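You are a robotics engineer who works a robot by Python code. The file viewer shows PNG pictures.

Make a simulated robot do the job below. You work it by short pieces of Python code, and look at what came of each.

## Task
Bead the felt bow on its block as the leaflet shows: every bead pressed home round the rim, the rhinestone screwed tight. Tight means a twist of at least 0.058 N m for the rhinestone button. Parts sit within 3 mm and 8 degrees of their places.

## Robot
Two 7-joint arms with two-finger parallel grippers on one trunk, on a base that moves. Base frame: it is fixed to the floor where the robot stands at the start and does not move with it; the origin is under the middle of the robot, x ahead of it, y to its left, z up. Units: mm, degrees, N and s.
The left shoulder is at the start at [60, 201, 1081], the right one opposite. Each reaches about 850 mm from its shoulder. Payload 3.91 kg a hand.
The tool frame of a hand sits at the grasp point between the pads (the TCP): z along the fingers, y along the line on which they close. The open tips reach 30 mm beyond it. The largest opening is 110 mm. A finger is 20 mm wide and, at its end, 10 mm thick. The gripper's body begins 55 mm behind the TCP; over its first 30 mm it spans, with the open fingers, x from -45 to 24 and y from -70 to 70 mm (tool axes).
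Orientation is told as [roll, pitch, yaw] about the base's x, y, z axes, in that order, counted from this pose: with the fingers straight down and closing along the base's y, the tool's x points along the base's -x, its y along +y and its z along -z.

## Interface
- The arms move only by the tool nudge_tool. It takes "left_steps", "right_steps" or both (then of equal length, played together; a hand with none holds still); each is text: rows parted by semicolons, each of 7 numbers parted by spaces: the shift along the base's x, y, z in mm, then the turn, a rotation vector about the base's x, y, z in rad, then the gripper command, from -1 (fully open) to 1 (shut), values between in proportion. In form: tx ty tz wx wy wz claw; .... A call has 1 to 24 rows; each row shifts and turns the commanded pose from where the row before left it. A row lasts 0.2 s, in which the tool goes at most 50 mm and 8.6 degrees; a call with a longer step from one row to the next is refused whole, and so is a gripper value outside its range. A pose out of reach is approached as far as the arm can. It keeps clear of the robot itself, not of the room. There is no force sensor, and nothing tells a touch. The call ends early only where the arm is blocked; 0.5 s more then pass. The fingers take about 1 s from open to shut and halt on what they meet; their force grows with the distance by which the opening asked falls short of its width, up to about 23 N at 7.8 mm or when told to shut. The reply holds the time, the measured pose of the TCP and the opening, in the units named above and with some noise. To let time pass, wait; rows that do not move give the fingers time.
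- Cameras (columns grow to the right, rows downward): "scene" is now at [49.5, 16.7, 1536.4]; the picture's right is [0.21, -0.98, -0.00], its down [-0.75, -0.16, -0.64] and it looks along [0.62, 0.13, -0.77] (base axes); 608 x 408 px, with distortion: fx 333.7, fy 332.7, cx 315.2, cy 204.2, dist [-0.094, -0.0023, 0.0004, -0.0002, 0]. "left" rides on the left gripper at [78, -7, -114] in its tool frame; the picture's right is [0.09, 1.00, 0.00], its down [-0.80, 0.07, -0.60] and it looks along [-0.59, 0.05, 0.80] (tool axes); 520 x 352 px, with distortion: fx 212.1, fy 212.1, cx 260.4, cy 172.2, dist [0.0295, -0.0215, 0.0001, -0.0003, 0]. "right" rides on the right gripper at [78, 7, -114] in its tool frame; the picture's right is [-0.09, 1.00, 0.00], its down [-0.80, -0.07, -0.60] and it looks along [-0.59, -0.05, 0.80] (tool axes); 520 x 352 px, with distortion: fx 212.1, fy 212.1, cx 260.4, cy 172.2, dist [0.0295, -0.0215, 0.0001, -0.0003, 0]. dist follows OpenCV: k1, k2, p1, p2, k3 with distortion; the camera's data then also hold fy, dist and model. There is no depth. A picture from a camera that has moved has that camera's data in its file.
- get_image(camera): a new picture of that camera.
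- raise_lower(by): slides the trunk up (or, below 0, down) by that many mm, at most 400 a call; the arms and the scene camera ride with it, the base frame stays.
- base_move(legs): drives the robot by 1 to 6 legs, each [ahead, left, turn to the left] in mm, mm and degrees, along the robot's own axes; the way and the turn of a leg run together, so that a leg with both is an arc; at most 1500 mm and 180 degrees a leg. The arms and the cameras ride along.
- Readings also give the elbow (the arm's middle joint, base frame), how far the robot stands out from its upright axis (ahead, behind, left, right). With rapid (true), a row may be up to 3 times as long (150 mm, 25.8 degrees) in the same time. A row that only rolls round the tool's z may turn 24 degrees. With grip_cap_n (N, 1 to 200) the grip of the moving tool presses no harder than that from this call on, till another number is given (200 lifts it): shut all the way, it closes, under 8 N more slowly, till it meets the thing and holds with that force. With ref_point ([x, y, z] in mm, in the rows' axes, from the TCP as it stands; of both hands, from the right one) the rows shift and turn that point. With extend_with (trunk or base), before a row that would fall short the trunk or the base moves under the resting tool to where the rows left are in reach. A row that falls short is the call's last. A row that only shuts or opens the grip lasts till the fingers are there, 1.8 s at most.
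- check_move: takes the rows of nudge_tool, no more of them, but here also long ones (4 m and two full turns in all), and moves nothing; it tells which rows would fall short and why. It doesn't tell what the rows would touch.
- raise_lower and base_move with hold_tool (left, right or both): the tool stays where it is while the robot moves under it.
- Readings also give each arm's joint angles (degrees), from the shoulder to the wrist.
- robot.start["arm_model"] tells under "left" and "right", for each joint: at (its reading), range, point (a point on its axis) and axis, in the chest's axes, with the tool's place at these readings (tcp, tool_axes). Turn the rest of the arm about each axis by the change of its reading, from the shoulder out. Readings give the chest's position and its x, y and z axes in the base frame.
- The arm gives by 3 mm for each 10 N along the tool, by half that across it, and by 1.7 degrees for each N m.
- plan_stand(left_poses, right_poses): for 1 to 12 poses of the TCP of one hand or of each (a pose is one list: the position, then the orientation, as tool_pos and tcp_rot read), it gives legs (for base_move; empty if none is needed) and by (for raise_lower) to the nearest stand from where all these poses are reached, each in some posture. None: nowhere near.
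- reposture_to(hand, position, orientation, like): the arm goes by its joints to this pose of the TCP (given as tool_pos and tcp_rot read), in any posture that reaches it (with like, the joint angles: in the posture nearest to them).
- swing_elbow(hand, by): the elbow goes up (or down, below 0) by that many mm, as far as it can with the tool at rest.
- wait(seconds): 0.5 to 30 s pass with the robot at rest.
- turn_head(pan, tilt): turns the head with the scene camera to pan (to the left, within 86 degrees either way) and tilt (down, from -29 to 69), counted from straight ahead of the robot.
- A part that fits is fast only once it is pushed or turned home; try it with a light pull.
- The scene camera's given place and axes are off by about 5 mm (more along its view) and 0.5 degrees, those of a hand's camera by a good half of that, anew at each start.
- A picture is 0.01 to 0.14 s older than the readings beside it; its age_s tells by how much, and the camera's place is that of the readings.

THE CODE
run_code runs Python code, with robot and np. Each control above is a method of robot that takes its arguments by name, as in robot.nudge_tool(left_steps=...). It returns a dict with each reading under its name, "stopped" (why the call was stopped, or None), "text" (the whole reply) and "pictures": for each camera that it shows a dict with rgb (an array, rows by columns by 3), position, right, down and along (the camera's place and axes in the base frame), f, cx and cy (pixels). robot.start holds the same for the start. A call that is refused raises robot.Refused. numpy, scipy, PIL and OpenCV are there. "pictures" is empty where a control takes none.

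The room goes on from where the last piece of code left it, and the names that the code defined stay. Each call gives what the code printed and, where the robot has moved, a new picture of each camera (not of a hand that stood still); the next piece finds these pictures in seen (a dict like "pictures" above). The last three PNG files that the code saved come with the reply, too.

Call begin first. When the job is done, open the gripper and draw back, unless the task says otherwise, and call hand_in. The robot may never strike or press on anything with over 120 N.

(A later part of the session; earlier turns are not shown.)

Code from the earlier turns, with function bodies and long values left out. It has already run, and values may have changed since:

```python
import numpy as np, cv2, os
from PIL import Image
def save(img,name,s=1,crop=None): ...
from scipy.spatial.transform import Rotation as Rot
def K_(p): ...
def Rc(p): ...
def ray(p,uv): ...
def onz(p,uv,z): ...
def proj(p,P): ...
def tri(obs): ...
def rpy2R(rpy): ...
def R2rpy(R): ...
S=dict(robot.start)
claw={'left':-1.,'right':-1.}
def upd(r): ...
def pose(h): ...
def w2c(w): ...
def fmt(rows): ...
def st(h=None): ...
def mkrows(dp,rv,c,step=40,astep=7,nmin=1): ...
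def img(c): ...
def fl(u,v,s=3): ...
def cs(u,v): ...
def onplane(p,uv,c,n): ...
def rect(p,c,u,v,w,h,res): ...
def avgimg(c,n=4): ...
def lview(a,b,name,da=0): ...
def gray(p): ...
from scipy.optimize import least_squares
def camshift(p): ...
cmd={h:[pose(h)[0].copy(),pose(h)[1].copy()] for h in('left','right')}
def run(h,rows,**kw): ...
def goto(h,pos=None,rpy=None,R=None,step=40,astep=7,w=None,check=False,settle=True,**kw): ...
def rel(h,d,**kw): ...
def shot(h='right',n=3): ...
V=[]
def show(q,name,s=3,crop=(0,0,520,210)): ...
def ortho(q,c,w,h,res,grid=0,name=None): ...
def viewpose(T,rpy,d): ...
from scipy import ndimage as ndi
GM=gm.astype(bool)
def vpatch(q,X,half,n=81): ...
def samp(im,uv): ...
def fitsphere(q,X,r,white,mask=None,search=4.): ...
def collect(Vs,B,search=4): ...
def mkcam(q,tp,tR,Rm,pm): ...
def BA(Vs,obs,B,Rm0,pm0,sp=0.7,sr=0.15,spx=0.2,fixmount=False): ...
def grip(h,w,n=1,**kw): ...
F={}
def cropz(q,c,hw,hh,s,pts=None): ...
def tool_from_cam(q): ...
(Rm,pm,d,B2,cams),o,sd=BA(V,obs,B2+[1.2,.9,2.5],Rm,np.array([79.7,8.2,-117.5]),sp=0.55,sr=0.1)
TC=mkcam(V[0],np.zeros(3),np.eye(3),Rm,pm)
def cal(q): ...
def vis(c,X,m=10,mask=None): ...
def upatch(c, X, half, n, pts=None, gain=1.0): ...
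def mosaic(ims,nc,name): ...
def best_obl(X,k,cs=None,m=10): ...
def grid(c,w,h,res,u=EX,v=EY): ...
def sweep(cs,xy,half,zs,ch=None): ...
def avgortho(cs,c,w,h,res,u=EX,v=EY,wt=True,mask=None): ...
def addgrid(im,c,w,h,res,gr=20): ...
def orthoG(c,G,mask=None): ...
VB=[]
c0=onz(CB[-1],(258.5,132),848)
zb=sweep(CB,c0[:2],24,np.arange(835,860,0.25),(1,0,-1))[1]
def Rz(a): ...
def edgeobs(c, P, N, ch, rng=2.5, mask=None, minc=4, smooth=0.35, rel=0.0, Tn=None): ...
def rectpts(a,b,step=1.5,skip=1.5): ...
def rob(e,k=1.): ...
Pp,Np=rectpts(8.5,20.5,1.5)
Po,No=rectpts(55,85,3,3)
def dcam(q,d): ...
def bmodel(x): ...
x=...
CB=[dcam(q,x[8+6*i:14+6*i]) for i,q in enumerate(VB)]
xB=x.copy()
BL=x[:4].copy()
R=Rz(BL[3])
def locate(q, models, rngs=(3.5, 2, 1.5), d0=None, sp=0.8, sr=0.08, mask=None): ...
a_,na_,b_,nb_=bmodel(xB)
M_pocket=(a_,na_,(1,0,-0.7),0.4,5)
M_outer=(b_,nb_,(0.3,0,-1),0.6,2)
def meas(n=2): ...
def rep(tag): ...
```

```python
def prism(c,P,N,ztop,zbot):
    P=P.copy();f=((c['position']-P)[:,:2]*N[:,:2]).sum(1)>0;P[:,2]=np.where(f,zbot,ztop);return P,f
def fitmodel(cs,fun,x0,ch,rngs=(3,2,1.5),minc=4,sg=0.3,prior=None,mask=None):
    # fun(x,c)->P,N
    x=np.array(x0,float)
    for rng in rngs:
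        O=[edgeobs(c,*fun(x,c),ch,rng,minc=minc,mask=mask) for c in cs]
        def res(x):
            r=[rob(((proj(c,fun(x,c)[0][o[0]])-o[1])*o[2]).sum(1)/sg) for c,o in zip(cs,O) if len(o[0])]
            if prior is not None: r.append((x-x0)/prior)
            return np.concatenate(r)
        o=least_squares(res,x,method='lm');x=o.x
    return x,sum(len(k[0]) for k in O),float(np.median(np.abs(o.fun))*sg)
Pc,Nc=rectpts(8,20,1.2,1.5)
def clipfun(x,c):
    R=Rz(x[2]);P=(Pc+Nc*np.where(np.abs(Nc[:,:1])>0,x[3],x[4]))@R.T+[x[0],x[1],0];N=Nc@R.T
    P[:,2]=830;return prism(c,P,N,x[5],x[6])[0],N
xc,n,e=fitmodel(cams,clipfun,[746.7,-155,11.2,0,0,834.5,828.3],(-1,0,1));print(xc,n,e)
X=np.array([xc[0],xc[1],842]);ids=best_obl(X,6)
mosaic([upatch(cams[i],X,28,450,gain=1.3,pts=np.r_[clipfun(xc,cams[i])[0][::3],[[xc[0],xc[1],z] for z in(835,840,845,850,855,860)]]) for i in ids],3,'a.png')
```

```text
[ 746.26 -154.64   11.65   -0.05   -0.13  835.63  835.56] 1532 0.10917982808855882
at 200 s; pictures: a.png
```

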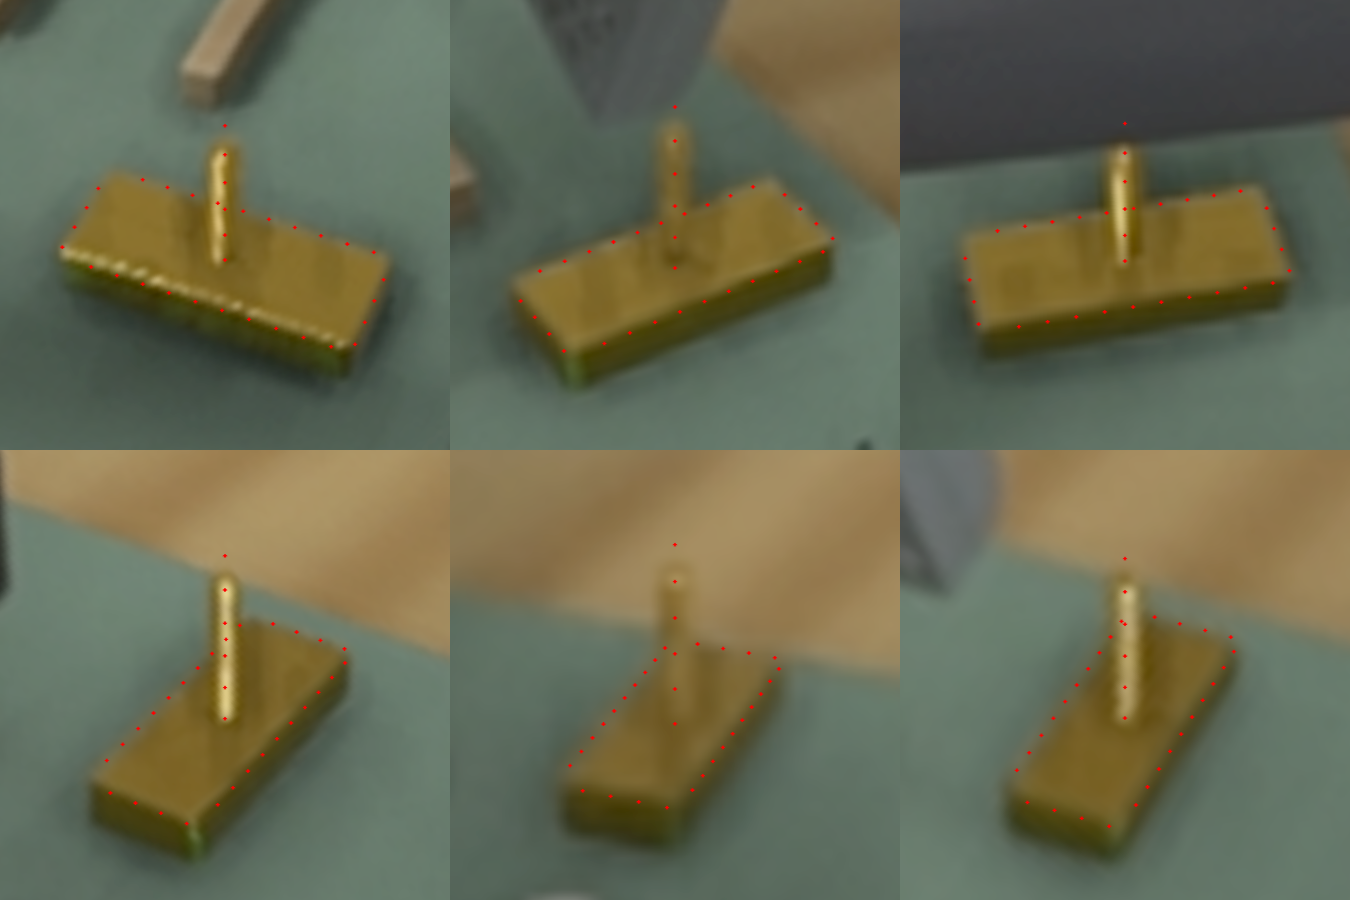

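```python
def boxfun(a,b,step,skip):
    P0_,N0_=rectpts(a,b,step,skip)
    def f(x,c):
        R=Rz(x[2]);P=(P0_+N0_*np.where(np.abs(N0_[:,:1])>0,x[3],x[4]))@R.T+[x[0],x[1],x[5]];return P,N0_@R.T
    return f
fm=boxfun(133,147,4,4)
# corners seen in the map
cr=np.array([(792,119),(845,-171),(583,-217),(530,71)],float);print(cr.mean(0),np.linalg.norm(cr[0]-cr[1]),np.linalg.norm(cr[1]-cr[2]))
xm,n,e=fitmodel(cams,fm,[*cr.mean(0),10.2,0,0,828.3],(1,-1,0),rngs=(5,3,2));print(xm,n,e)
M_mat=(*fm(xm,None),(1,-1,0),0.5,4)
RAILS=[];MR=[]
for cx,cy,a,b,z in[(753.5,75.5,35,3.5,835),(768,-4,35,3.5,835),(785,-94.5,20,3,835),(791,-130,20,3,835),(630.5,52.5,5.5,5.5,835)]:
    f=boxfun(a,b,1.5,1.2);x,n,e=fitmodel(cams,f,[cx,cy,10.2,0,0,z],(-1,0.3,0));print(x,n,e);RAILS.append((x[0],x[1],x[2],a+x[3],b+x[4],x[5]));MR.append(f(x,None))
M_rail=(np.concatenate([m[0] for m in MR]),np.concatenate([m[1] for m in MR]),(-1,0.3,0),0.6,5)
def gmask(w,pad=0.6):
    m=np.zeros((352,520),np.uint8)
    for sg in(1,-1):
        for z0,z1,t in((30,0,11.2),(3,-56,15.5)):
            B=np.array([(x,sg*y,z) for x in(-10.4,9.6) for y in(w/2,w/2+t) for z in(z0,z1)])
            cv2.fillConvexPoly(m,cv2.convexHull((proj(TC,B)*16).round().astype(np.int32)),1,8,4)
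    cv2.fillPoly(m,[np.array([(174,200),(352,191),(403,187),(416,188),(431,220),(430,237),(470,285),(492,330),(492,352),(30,352),(32,325),(80,255),(80,240),(97,208),(115,202)])],1)
    return m.astype(bool)
def overlay(q,m):
    im=q['rgb'].copy();e=m&~ndi.binary_erosion(m);im[e]=(255,0,0);z=dict(q);z['rgb']=im;return z
mosaic([cropz(overlay(F[w],gmask(w)),(258,160),60,45,5) for w in(40,24,12,0)],2,'a.png')
for i in(0,1,2,3,4,5):
    c=locate(V[i],[M_mat,M_rail]);print(c['position']-cams[i]['position'],c['n'],c['res'])
```

```text
[687.5 -49.5] 294.8033242689098 266.00751869073173
[689.43 -48.66  10.41   1.87   2.87 827.5 ] 2815 0.17725045082906307
[752.98  74.75  10.58  -0.3    0.3  836.24] 1021 0.09716621429917498
[767.33  -3.96  10.47  -0.29   0.34 836.13] 1906 0.09759381097466487
[783.88 -94.36  10.77  -0.26  -0.19 836.23] 1088 0.09828125164189316
[ 790.44 -129.67   10.53   -0.25   -0.11  836.18] 1048 0.09726811803726
[630.17  51.94  11.62  -0.22  -0.2  836.54] 233 0.1743988745937585
[-0.09 -0.32 -0.04] [91, 316] [0.1, 0.1]
[-0.03 -0.05 -0.21] [87, 230] [0.1, 0.1]
[0.11 0.12 0.05] [74, 100] [0.19, 0.1]
[ 0.19 -0.13  0.6 ] [57, 123] [0.1, 0.1]
[ 0.48  0.27 -0.15] [150, 23] [0.1, 0.4]
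[0.34 0.68 0.1 ] [131, 24] [0.1, 0.25]
at 200 s; pictures: a.png
```

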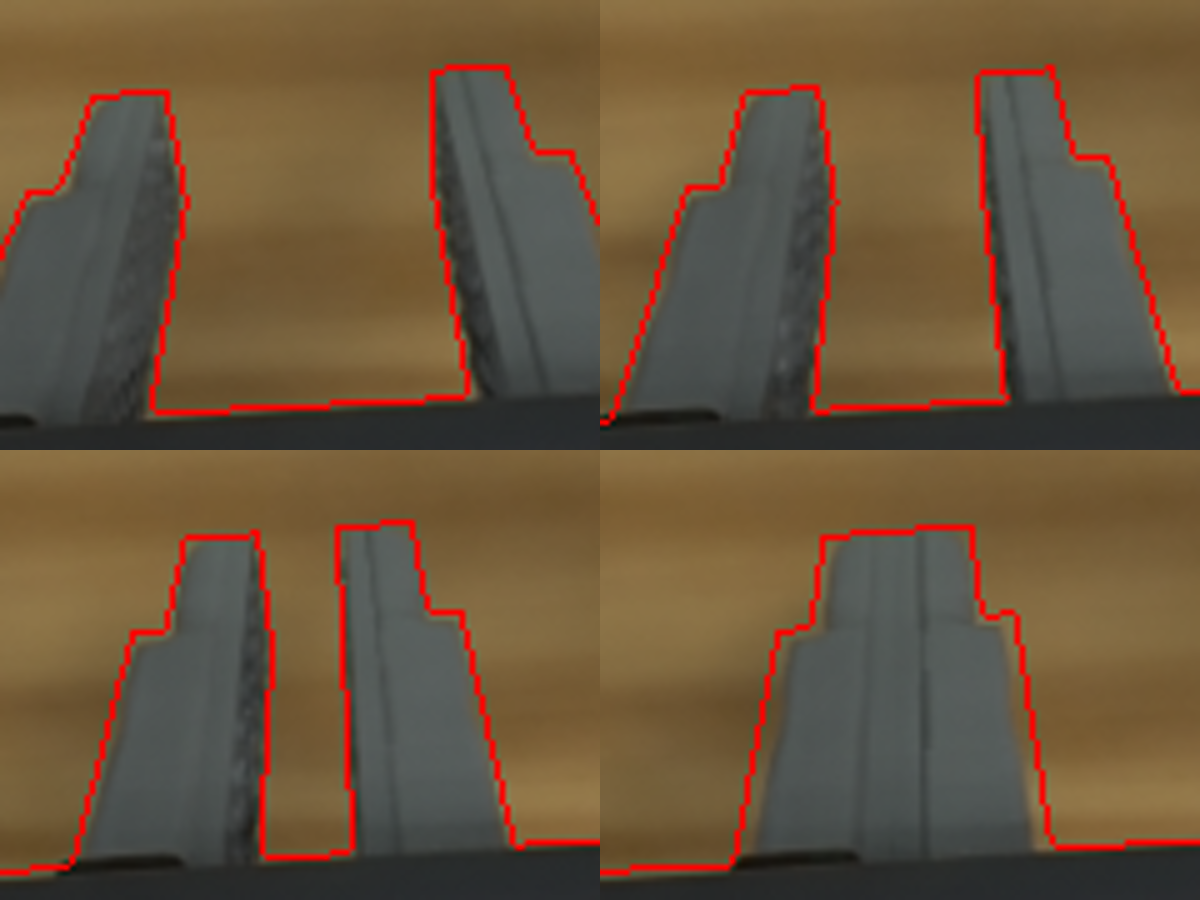

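```python
def loc_mat(n=2,extra=[]):
    q=shot(n=n);return locate(q,[M_mat,M_rail]+extra,mask=gmask(q['w']))
def loc_blk(n=2):
    q=shot(n=n);return locate(q,[M_pocket,M_outer],mask=gmask(q['w']))
def rerr(c,R): return Rot.from_matrix(R@c['TR'].T).as_rotvec()
def servo(loc,target,R=None,tol=(0.4,0.4,0.6),it=6,verb=True,off=np.zeros(3),gain=1.0):
    # brings the tool point 'off' to target
    for k in range(it+1):
        c=loc();e=np.array(target,float)-(c['T']+c['TR']@off)
        rv=np.zeros(3) if R is None else rerr(c,R)
        if verb: print('  servo',k,'err',e,'rot',np.degrees(rv),c['n'],c['res'])
        if (np.abs(e)<tol).all() and np.degrees(np.linalg.norm(rv))<0.25 or k==it: return c,e
        if np.degrees(np.linalg.norm(rv))<0.15: rv=np.zeros(3)
        d=e*gain-np.cross(rv,c['TR']@off)
        assert np.linalg.norm(d)<8,d
        run('right',[list(d)+list(rv)+[claw['right']]]);upd(robot.wait(seconds=0.5))
def hop(pos,yaw,zs=930,w=None):
    p=cmd['right'][0]
    if p[2]<zs-1: goto('right',[p[0],p[1],zs],settle=False)
    goto('right',[pos[0],pos[1],max(zs,pos[2])],rpy=[0,0,yaw],w=w,settle=False)
    goto('right',pos,step=25)
hop([xc[0],xc[1],895],xc[2],w=24)
M_clip=(*clipfun(xc,cams[0]),(-1,0,1),0.5,4)
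c,e=servo(lambda:loc_mat(extra=[M_clip]),[xc[0],xc[1],895],rpy2R([0,0,xc[2]]),tol=(.8,.8,1.5))
rel('right',[0,0,-22],step=8)
c,e=servo(lambda:loc_mat(extra=[M_clip]),[xc[0],xc[1],873],rpy2R([0,0,xc[2]]),tol=(.6,.5,.8))
st('right');show(c,'a.png',8,(180,80,340,200))
```

```text
servo 0 err [-1.41  2.09 -1.97] rot [-0.11  0.06  0.2 ] [52, 253, 75] [0.1, 0.1, 0.2]
  servo 1 err [0.99 0.35 0.67] rot [-0.09 -0.03 -0.3 ] [53, 246, 70] [0.1, 0.1, 0.2]
  servo 2 err [ 0.27 -0.89  1.19] rot [-0.1  -0.02 -0.29] [53, 252, 71] [0.1, 0.1, 0.2]
  servo 3 err [ 0.51 -1.29 -0.29] rot [ 0.44 -0.02  0.27] [52, 249, 72] [0.1, 0.1, 0.2]
  servo 4 err [0.45 0.96 0.57] rot [-0.15  0.38  0.22] [52, 247, 70] [0.11, 0.1, 0.19]
  servo 5 err [-0.05 -0.   -0.16] rot [-0.02 -0.18 -0.25] [53, 249, 72] [0.1, 0.1, 0.1]
  servo 6 err [-0.06 -0.01 -0.19] rot [-0.01 -0.19 -0.26] [53, 249, 72] [0.1, 0.1, 0.1]
  servo 0 err [ 0.01  0.25 -1.52] rot [-0.04 -0.18 -0.26] [48, 183, 50] [0.1, 0.1, 0.24]
  servo 1 err [0.41 0.27 0.23] rot [-0.12  0.34  0.21] [48, 181, 39] [0.12, 0.1, 0.18]
  servo 2 err [-0.91 -0.05  0.85] rot [-0.03 -0.32  0.22] [48, 181, 50] [0.1, 0.11, 0.27]
  servo 3 err [-0.55 -1.29  0.82] rot [ 0.34  0.16 -0.37] [47, 189, 49] [0.1, 0.1, 0.34]
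  servo 4 err [ 0.57 -0.01 -0.57] rot [-0.12  0.07  0.18] [49, 182, 40] [0.1, 0.1, 0.12]
right t=217.0 [745.9, -155.6, 874.0] [0.1, -0.1, 11.4] w 23.8 q [15.5, 46.8, -2.2, 78.2, -22.7, 51.1, -5.9] stop None
at 217 s; pictures: scene, right, a.png
```

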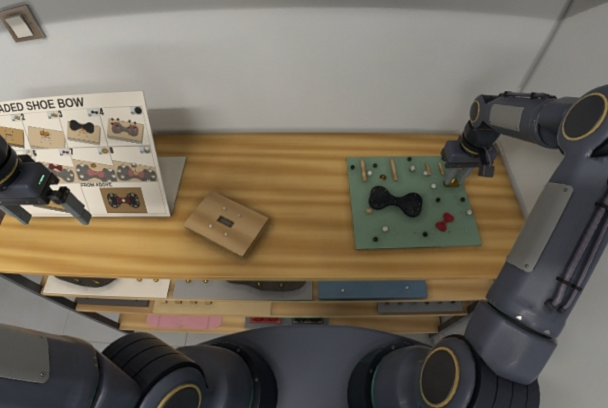

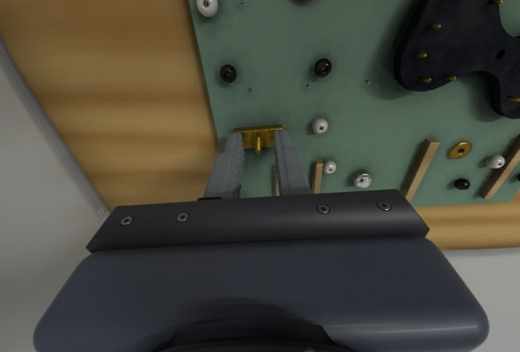

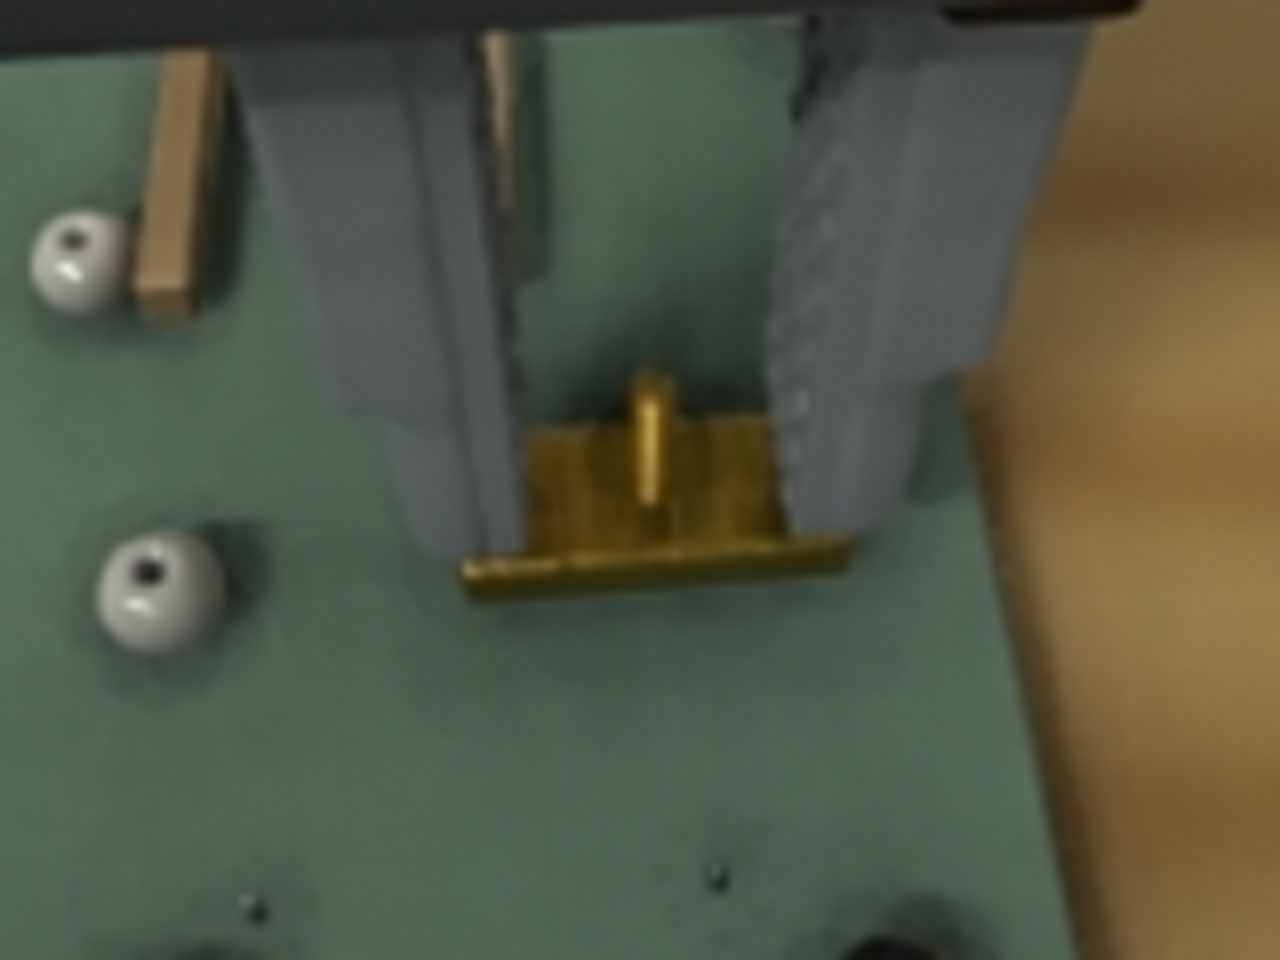

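```python
def servo(loc,target,R=None,tol=(0.4,0.4,0.6),it=6,verb=True,off=np.zeros(3),gain=1.0,rtol=0.6):
    for k in range(it+1):
        c=loc();e=np.array(target,float)-(c['T']+c['TR']@off)
        rv=np.zeros(3) if R is None else rerr(c,R)
        if verb: print('  servo',k,'err',e,'rot',np.degrees(rv),c['n'],c['res'])
        if np.degrees(np.linalg.norm(rv))<rtol: rv=np.zeros(3)
        if (np.abs(e)<tol).all() and not rv.any() or k==it: return c,e
        d=e*gain-np.cross(rv,c['TR']@off)
        assert np.linalg.norm(d)<8,d
        run('right',[list(d)+list(rv)+[claw['right']]]);upd(robot.wait(seconds=0.5))
print(grip('right',8));print(grip('right',0))
c1=loc_mat();print(c1['T'],c1['n'],c1['res'])
x1,n,e=fitmodel([c1],lambda x,c:clipfun(np.r_[x,xc[3:]],c),xc[:3],(-1,0,1),mask=gmask(0));print(x1,n,e)
rel('right',[0,0,30],step=10)
c2=loc_mat();st('right')
mosaic([cropz(c,(258,135),45,40,8) for c in(c1,c2)],2,'a.png')
```

```text
7.1
2.1
[ 746.4  -154.34  874.12] [56, 188] [0.1, 0.1]
[ 745.98 -154.31   11.42] 59 0.10094284794545229
right t=221.0 [746.2, -155.0, 902.8] [0.1, 0.0, 11.4] w 2.1 q [14.7, 43.8, -1.9, 78.0, -22.1, 54.5, -6.3] stop None
at 221 s; pictures: scene, right, a.png
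```

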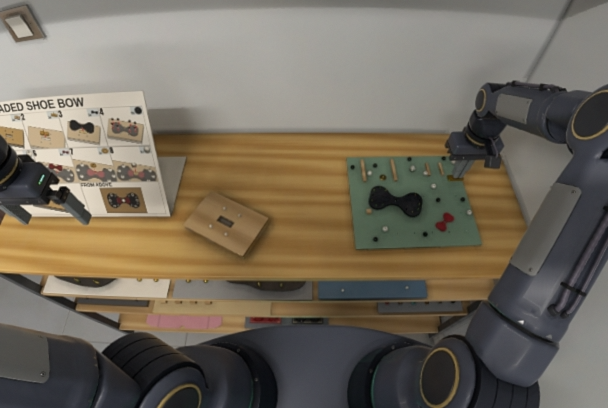

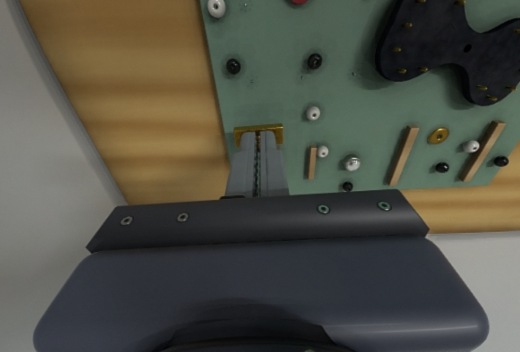

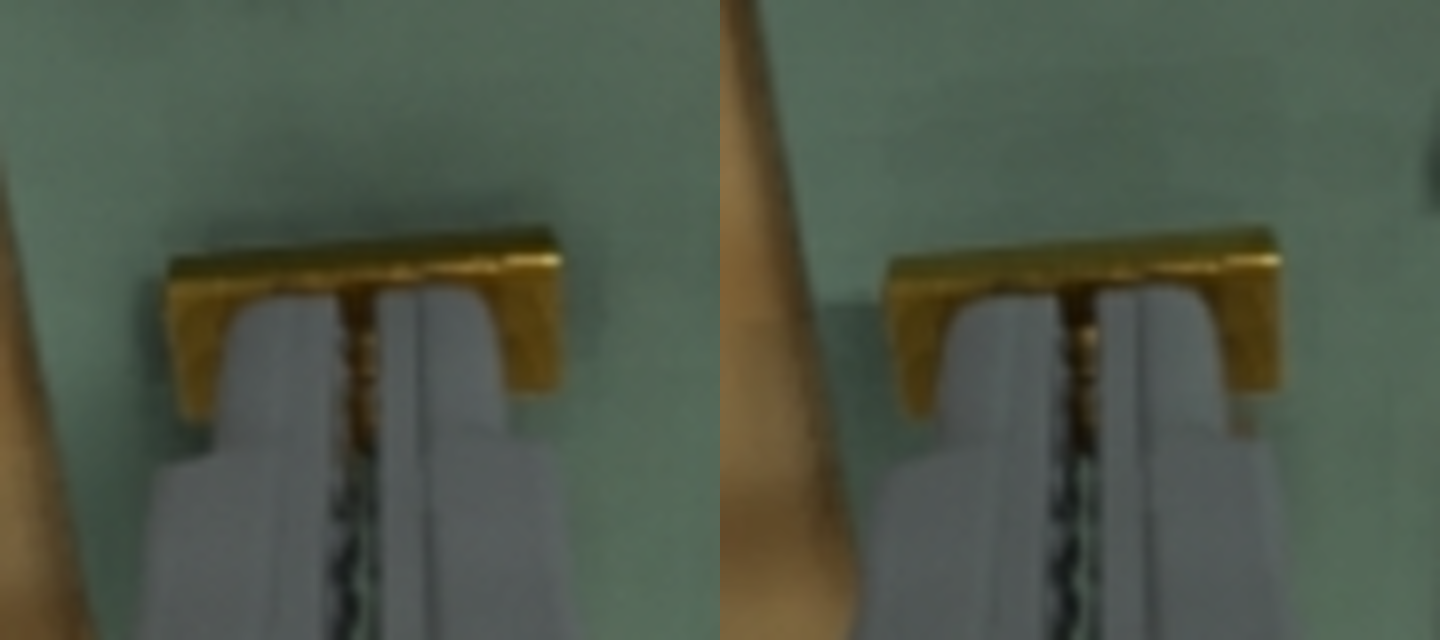

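```python
offC=c1['TR'].T@(np.array([746.1,-154.35,835.6])-c1['T']);RC=c1['TR'].T@Rz(11.45);print(offC,R2rpy(Rz(BL[3])@RC.T))
def heldmask(pts):
    m=np.zeros((352,520),np.uint8);cv2.fillConvexPoly(m,cv2.convexHull((proj(TC,pts)*16).round().astype(np.int32)),1,8,4);return m.astype(bool)
HM=heldmask(np.array([offC+RC@np.array([a*8.7,b*20.7,z]) for a in(-1,1) for b in(-1,1) for z in(0,-7.5)]))
def loc_blk(n=2,models=None):
    q=shot(n=n);return locate(q,models or [M_pocket,M_outer],mask=gmask(q['w'])|HM)
Rt=Rz(BL[3])@RC.T
goto('right',[746,-155,935],settle=False)
goto('right',[BL[0],BL[1],935],R=Rt)
c,e=servo(loc_blk,[BL[0],BL[1],897],Rt,tol=(1,1,3),off=offC,rtol=0.4)
rel('right',[0,0,-27],step=14)
c,e=servo(loc_blk,[BL[0],BL[1],870],Rt,tol=(.7,.7,1.5),off=offC,rtol=0.5)
c3=locate(c,[M_outer],mask=gmask(2)|HM);print(c3['T']-c['T'])
ca=c
rel('right',[0,0,-16],step=8)
c,e=servo(lambda:loc_blk(models=[M_outer]),[BL[0],BL[1],853.5],Rt,tol=(.35,.35,.8),off=offC,it=8)
mosaic([cropz(k,(258,125),45,40,8) for k in(ca,c)],2,'a.png')
```

```text
[ 0.29 -0.02 38.52] [  0.09  -0.   -18.95]
  servo 0 err [-0.54 -1.89  0.78] rot [ 0.38  0.06 -0.21] [60, 158] [0.12, 0.12]
  servo 1 err [ 0.06  0.26 -0.35] rot [-0.11 -0.15  0.25] [66, 158] [0.11, 0.11]
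  servo 0 err [-0.38  0.76 -1.03] rot [-0.14 -0.18  0.2 ] [36, 159] [0.2, 0.19]
  servo 1 err [0.45 0.17 0.34] rot [-0.07 -0.02  0.18] [34, 158] [0.25, 0.11]
[-0.11 -0.   -0.1 ]
  servo 0 err [ 0.74  1.32 -0.56] rot [-0.08 -0.03  0.19] [153] [0.1]
  servo 1 err [ 0.18 -0.73  0.39] rot [ 0.01 -0.03  0.19] [156] [0.11]
  servo 2 err [ 0.1   0.42 -0.78] rot [-0.09 -0.03  0.18] [157] [0.1]
  servo 3 err [ 0.37 -0.48  0.15] rot [-0.08 -0.02  0.18] [157] [0.19]
  servo 4 err [ 0.33 -0.49  0.12] rot [-0.08 -0.01  0.19] [158] [0.17]
  servo 5 err [-0.67  0.6  -0.21] rot [-0.07 -0.02  0.18] [158] [0.1]
  servo 6 err [ 0.57 -0.15  0.67] rot [-0.08 -0.02  0.18] [157] [0.11]
  servo 7 err [-0.35 -0.27  0.64] rot [ 0.01 -0.05  0.18] [158] [0.11]
  servo 8 err [-0.2  -0.09 -0.49] rot [-0.09 -0.03  0.17] [158] [0.11]
at 238 s; pictures: scene, right, a.png
```

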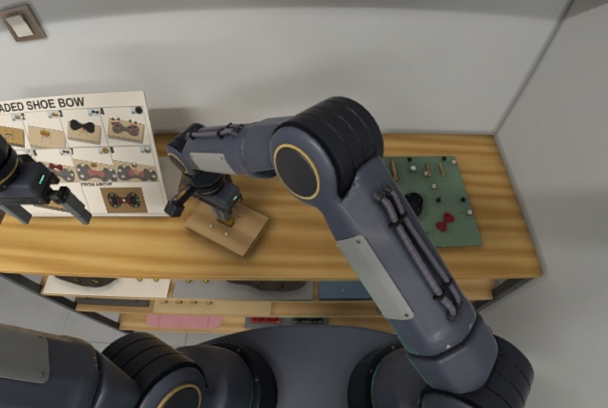

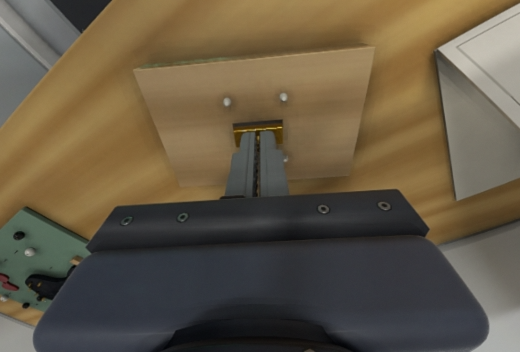

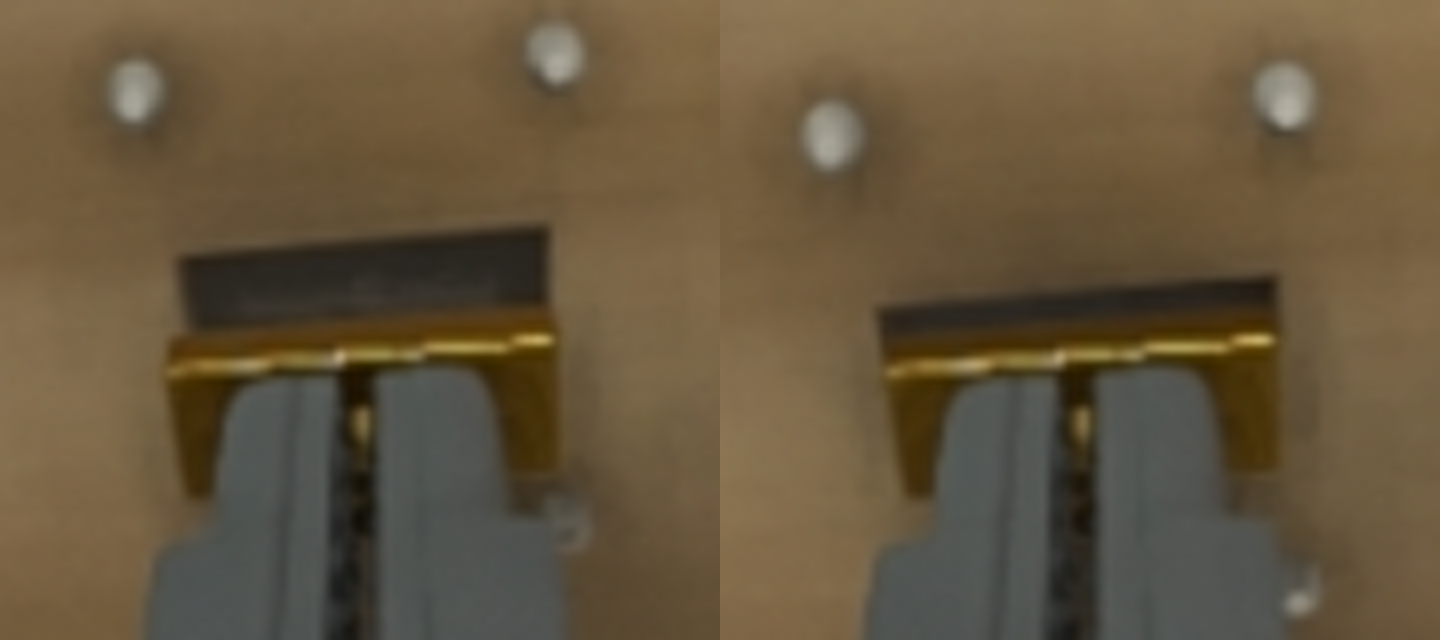

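```python
def clip_pts(c,z=0): return c['T']+(offC+(Pc+[0,0,z])@RC.T)@c['TR'].T
Image.fromarray(cropz(c,(258,125),36,24,18,pts=np.r_[proj(c,a_),proj(c,clip_pts(c)[::2]),proj(c,clip_pts(c,-7)[1::4])])).save('a.png')
Image.fromarray(cropz(c,(258,110),135,85,5,pts=proj(c,b_))).save('b.png')
print(c['d'],c['T'])
```

```text
[-0.76  1.24  0.41 -0.01  0.07 -0.03] [545.04 382.34 892.51]
at 238 s; pictures: a.png, b.png
```

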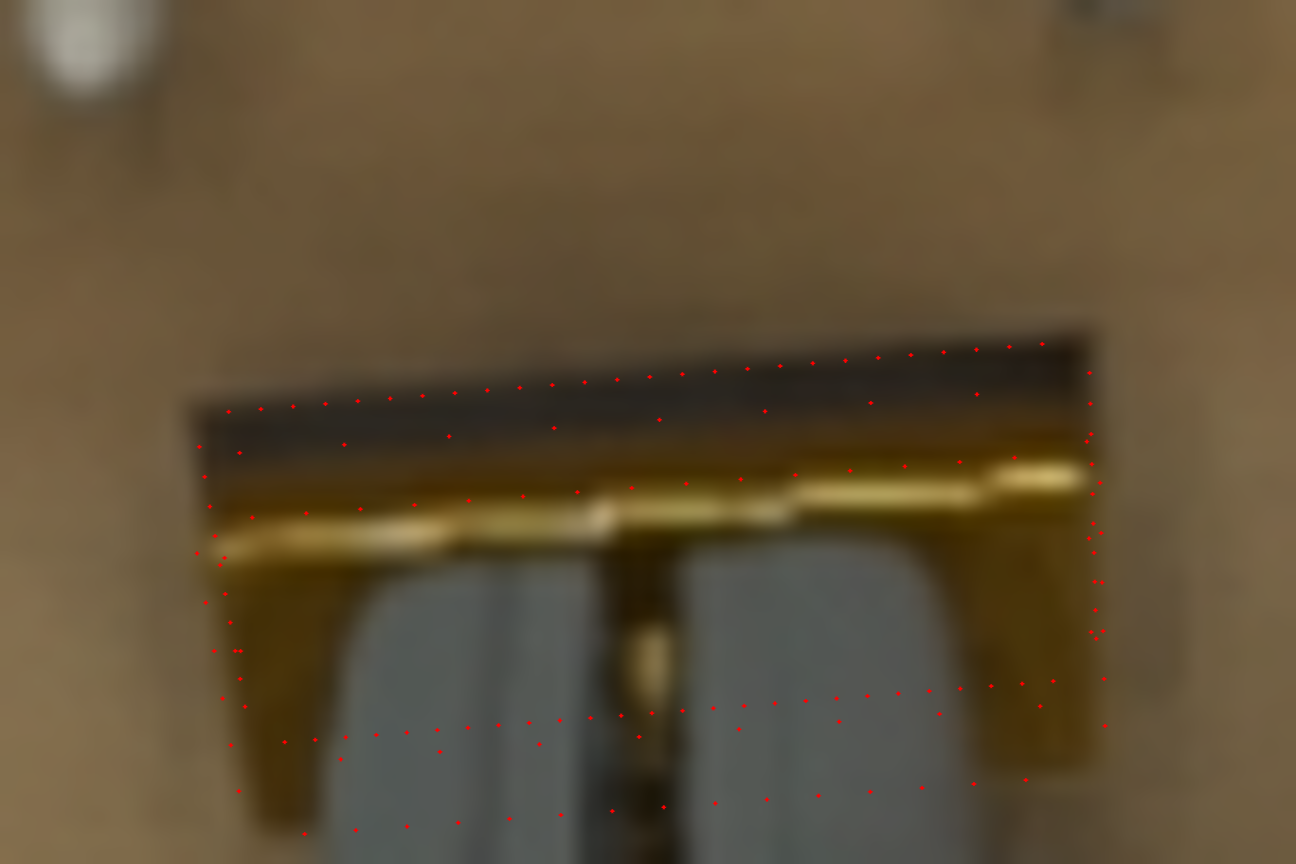

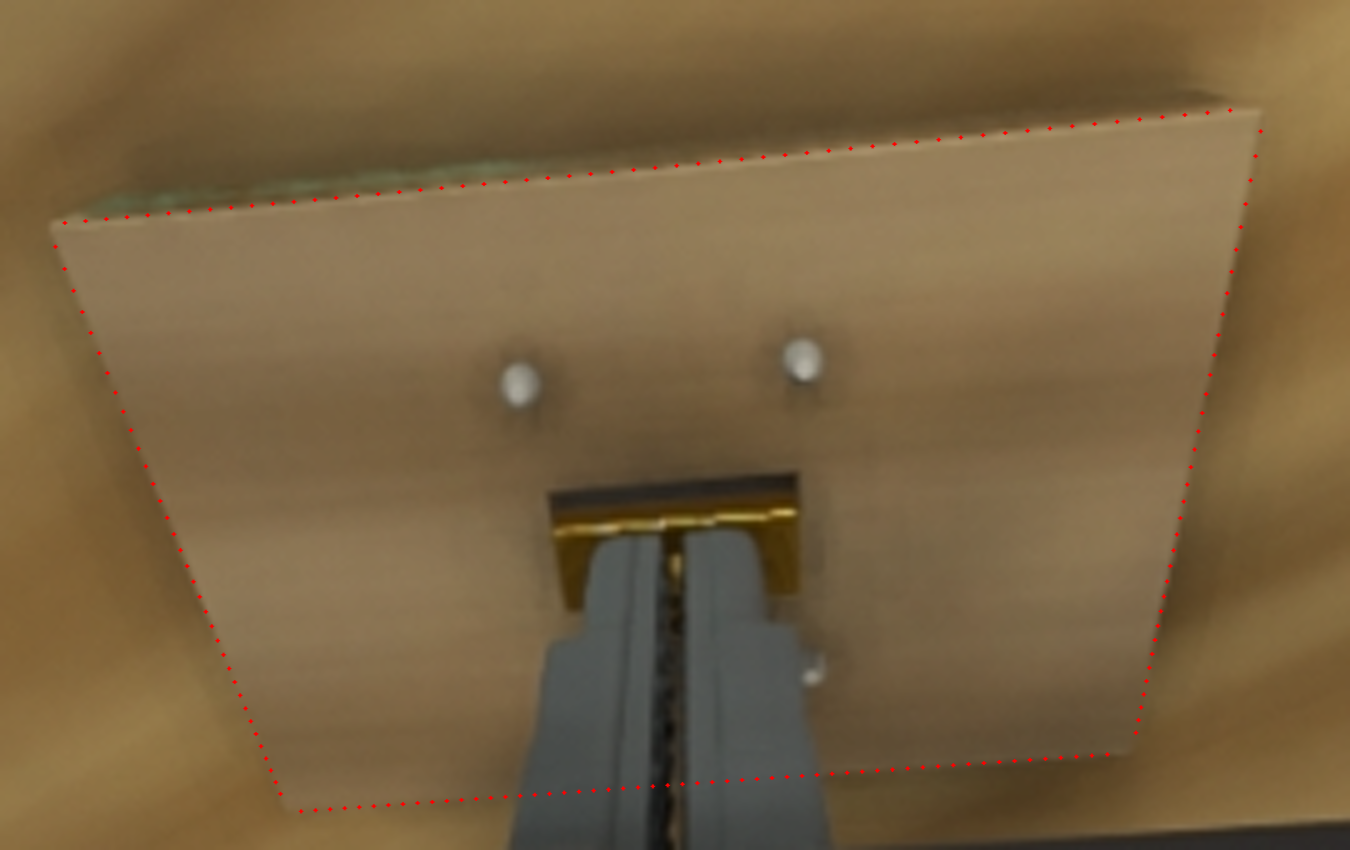

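```python
L=lambda:loc_blk(models=[M_outer])
def stepto(loc,target,off,c=None):
    if c is None: c=loc()
    d=np.array(target,float)-(c['T']+c['TR']@off)
    run('right',[list(d)+[0,0,0,claw['right']]]);upd(robot.wait(seconds=0.5))
    c=loc();print('step',d,'-> err',np.array(target)-(c['T']+c['TR']@off),c['n'],c['res'],'w',c['w']);return c
tg=np.array([BL[0]-0.3,BL[1]+0.1,0])
c4=stepto(L,tg+[0,0,849.2],offC,c)
mosaic([cropz(k,(258,130),36,24,12,pts=np.r_[proj(k,a_),proj(k,clip_pts(k)[::2])]) for k in(c,c4)],1,'a.png')
```

```text
step [-0.5   0.01 -4.79] -> err [ 0.6   0.12 -0.  ] [157] [0.1] w 2.1
at 239 s; pictures: scene, right, a.png
```

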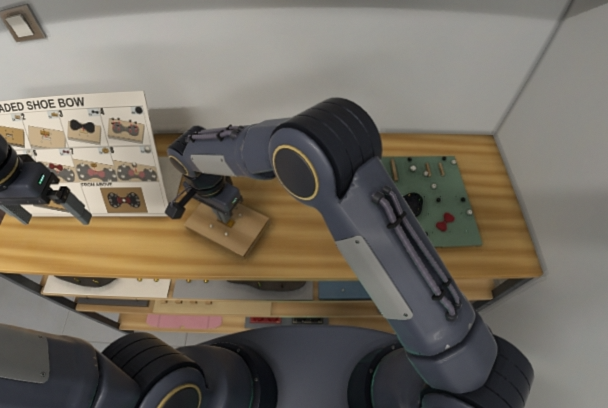

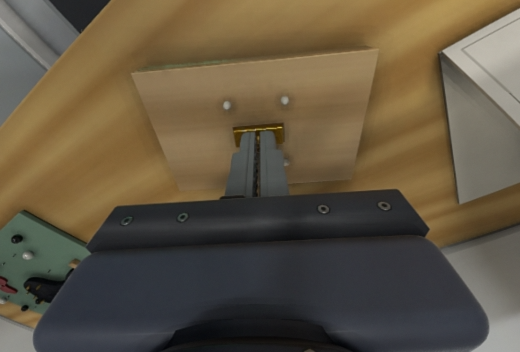

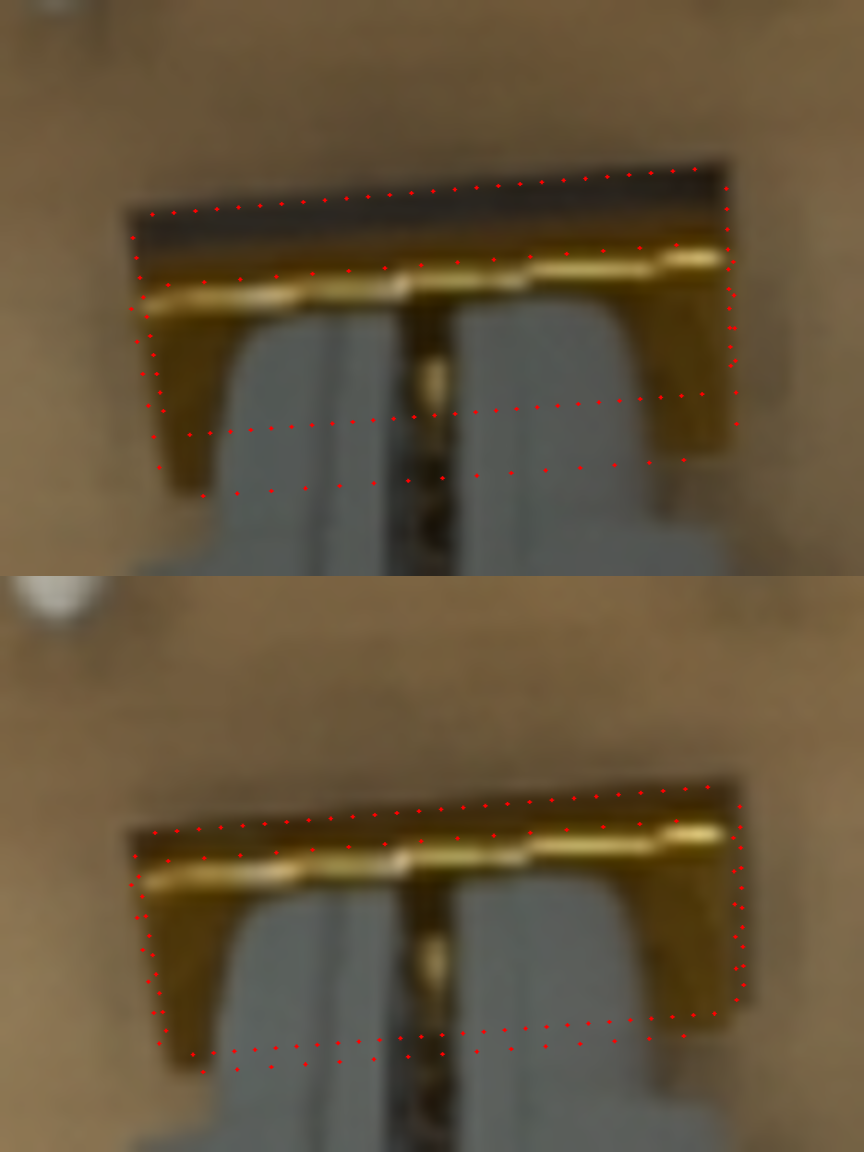

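```python
tg=np.array([BL[0]-0.5,BL[1]+0.2,0])
c5=stepto(L,tg+[0,0,846.3],offC,c4)
c6=stepto(L,tg+[0,0,843.8],offC,c5)
c7=stepto(L,tg+[0,0,842.0],offC,c6)
print([k['T']-k['cp'] for k in(c4,c5,c6,c7)])
mosaic([cropz(k,(258,132),30,20,12,pts=np.r_[proj(k,a_)[::3],proj(k,clip_pts(k)[::4])]) for k in(c4,c5,c6,c7)],2,'a.png')
```

```text
step [ 0.4   0.22 -2.9 ] -> err [-0.51  0.14 -0.01] [158] [0.1] w 2.1
step [-0.51  0.14 -2.51] -> err [ 0.42  0.15 -0.17] [157] [0.1] w 2.1
step [ 0.42  0.15 -1.97] -> err [ 0.14 -0.12 -1.58] [158] [0.11] w 2.1
[array([-0.51,  0.96,  0.33]), array([0.02, 0.88, 0.34]), array([-0.46,  0.68,  0.51]), array([-0.55,  0.78,  2.08])]
at 242 s; pictures: scene, right, a.png
```

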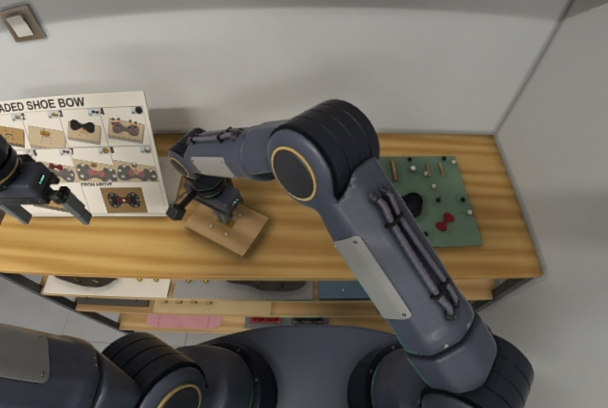

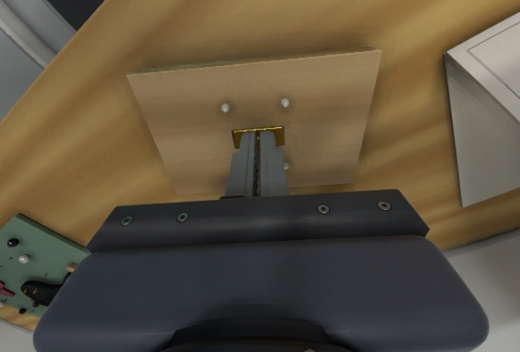

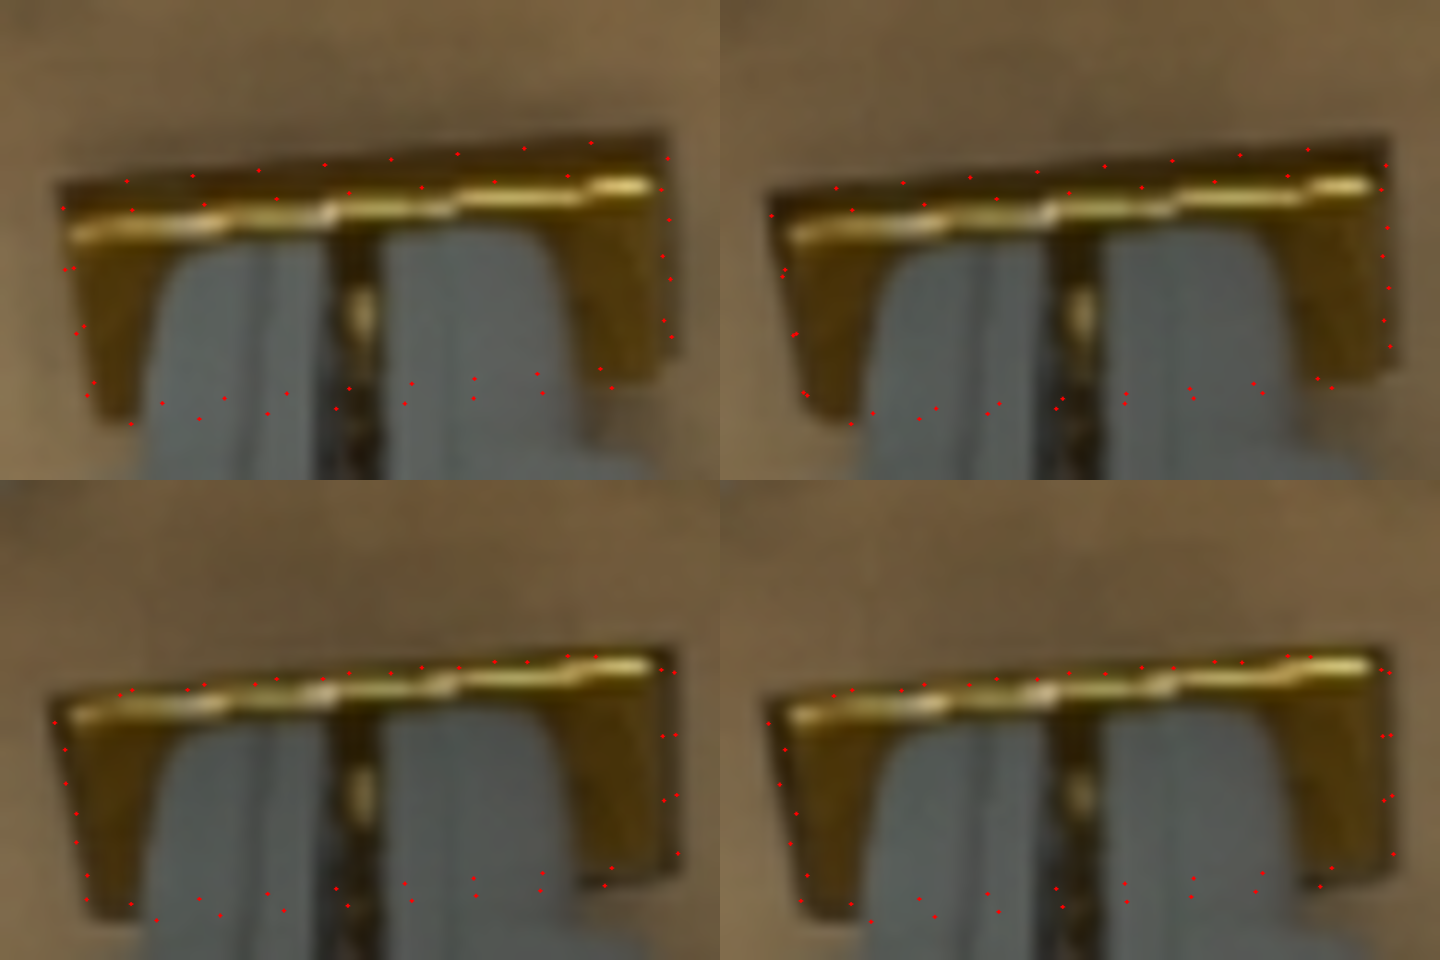

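```python
rel('right',[0,0,1.2]);print(grip('right',24));rel('right',[0,0,25],step=10)
HM=np.zeros((352,520),bool)
goto('right',[BL[0]-5,BL[1],915],w=110)
VS=[L()]
for yaw in(30,71):
    goto('right',[BL[0],BL[1],915],rpy=[0,0,yaw]);VS.append(L())
X=np.array([BL[0],BL[1],855])
mosaic([upatch(k,X,28,450,gain=1.3,pts=[[BL[0],BL[1],z] for z in(843.6,850,855,860,865)]) for k in VS],3,'a.png')
cb=(668,-7,841.25)
im=avgortho(cams,cb,150,100,9);im=(255*(im/255.)**(1/1.8)).astype(np.uint8)
Image.fromarray(addgrid(im,cb,150,100,9,10)).save('b.png')
```

```text
24.3
at 252 s; pictures: scene, right, a.png, b.png
```

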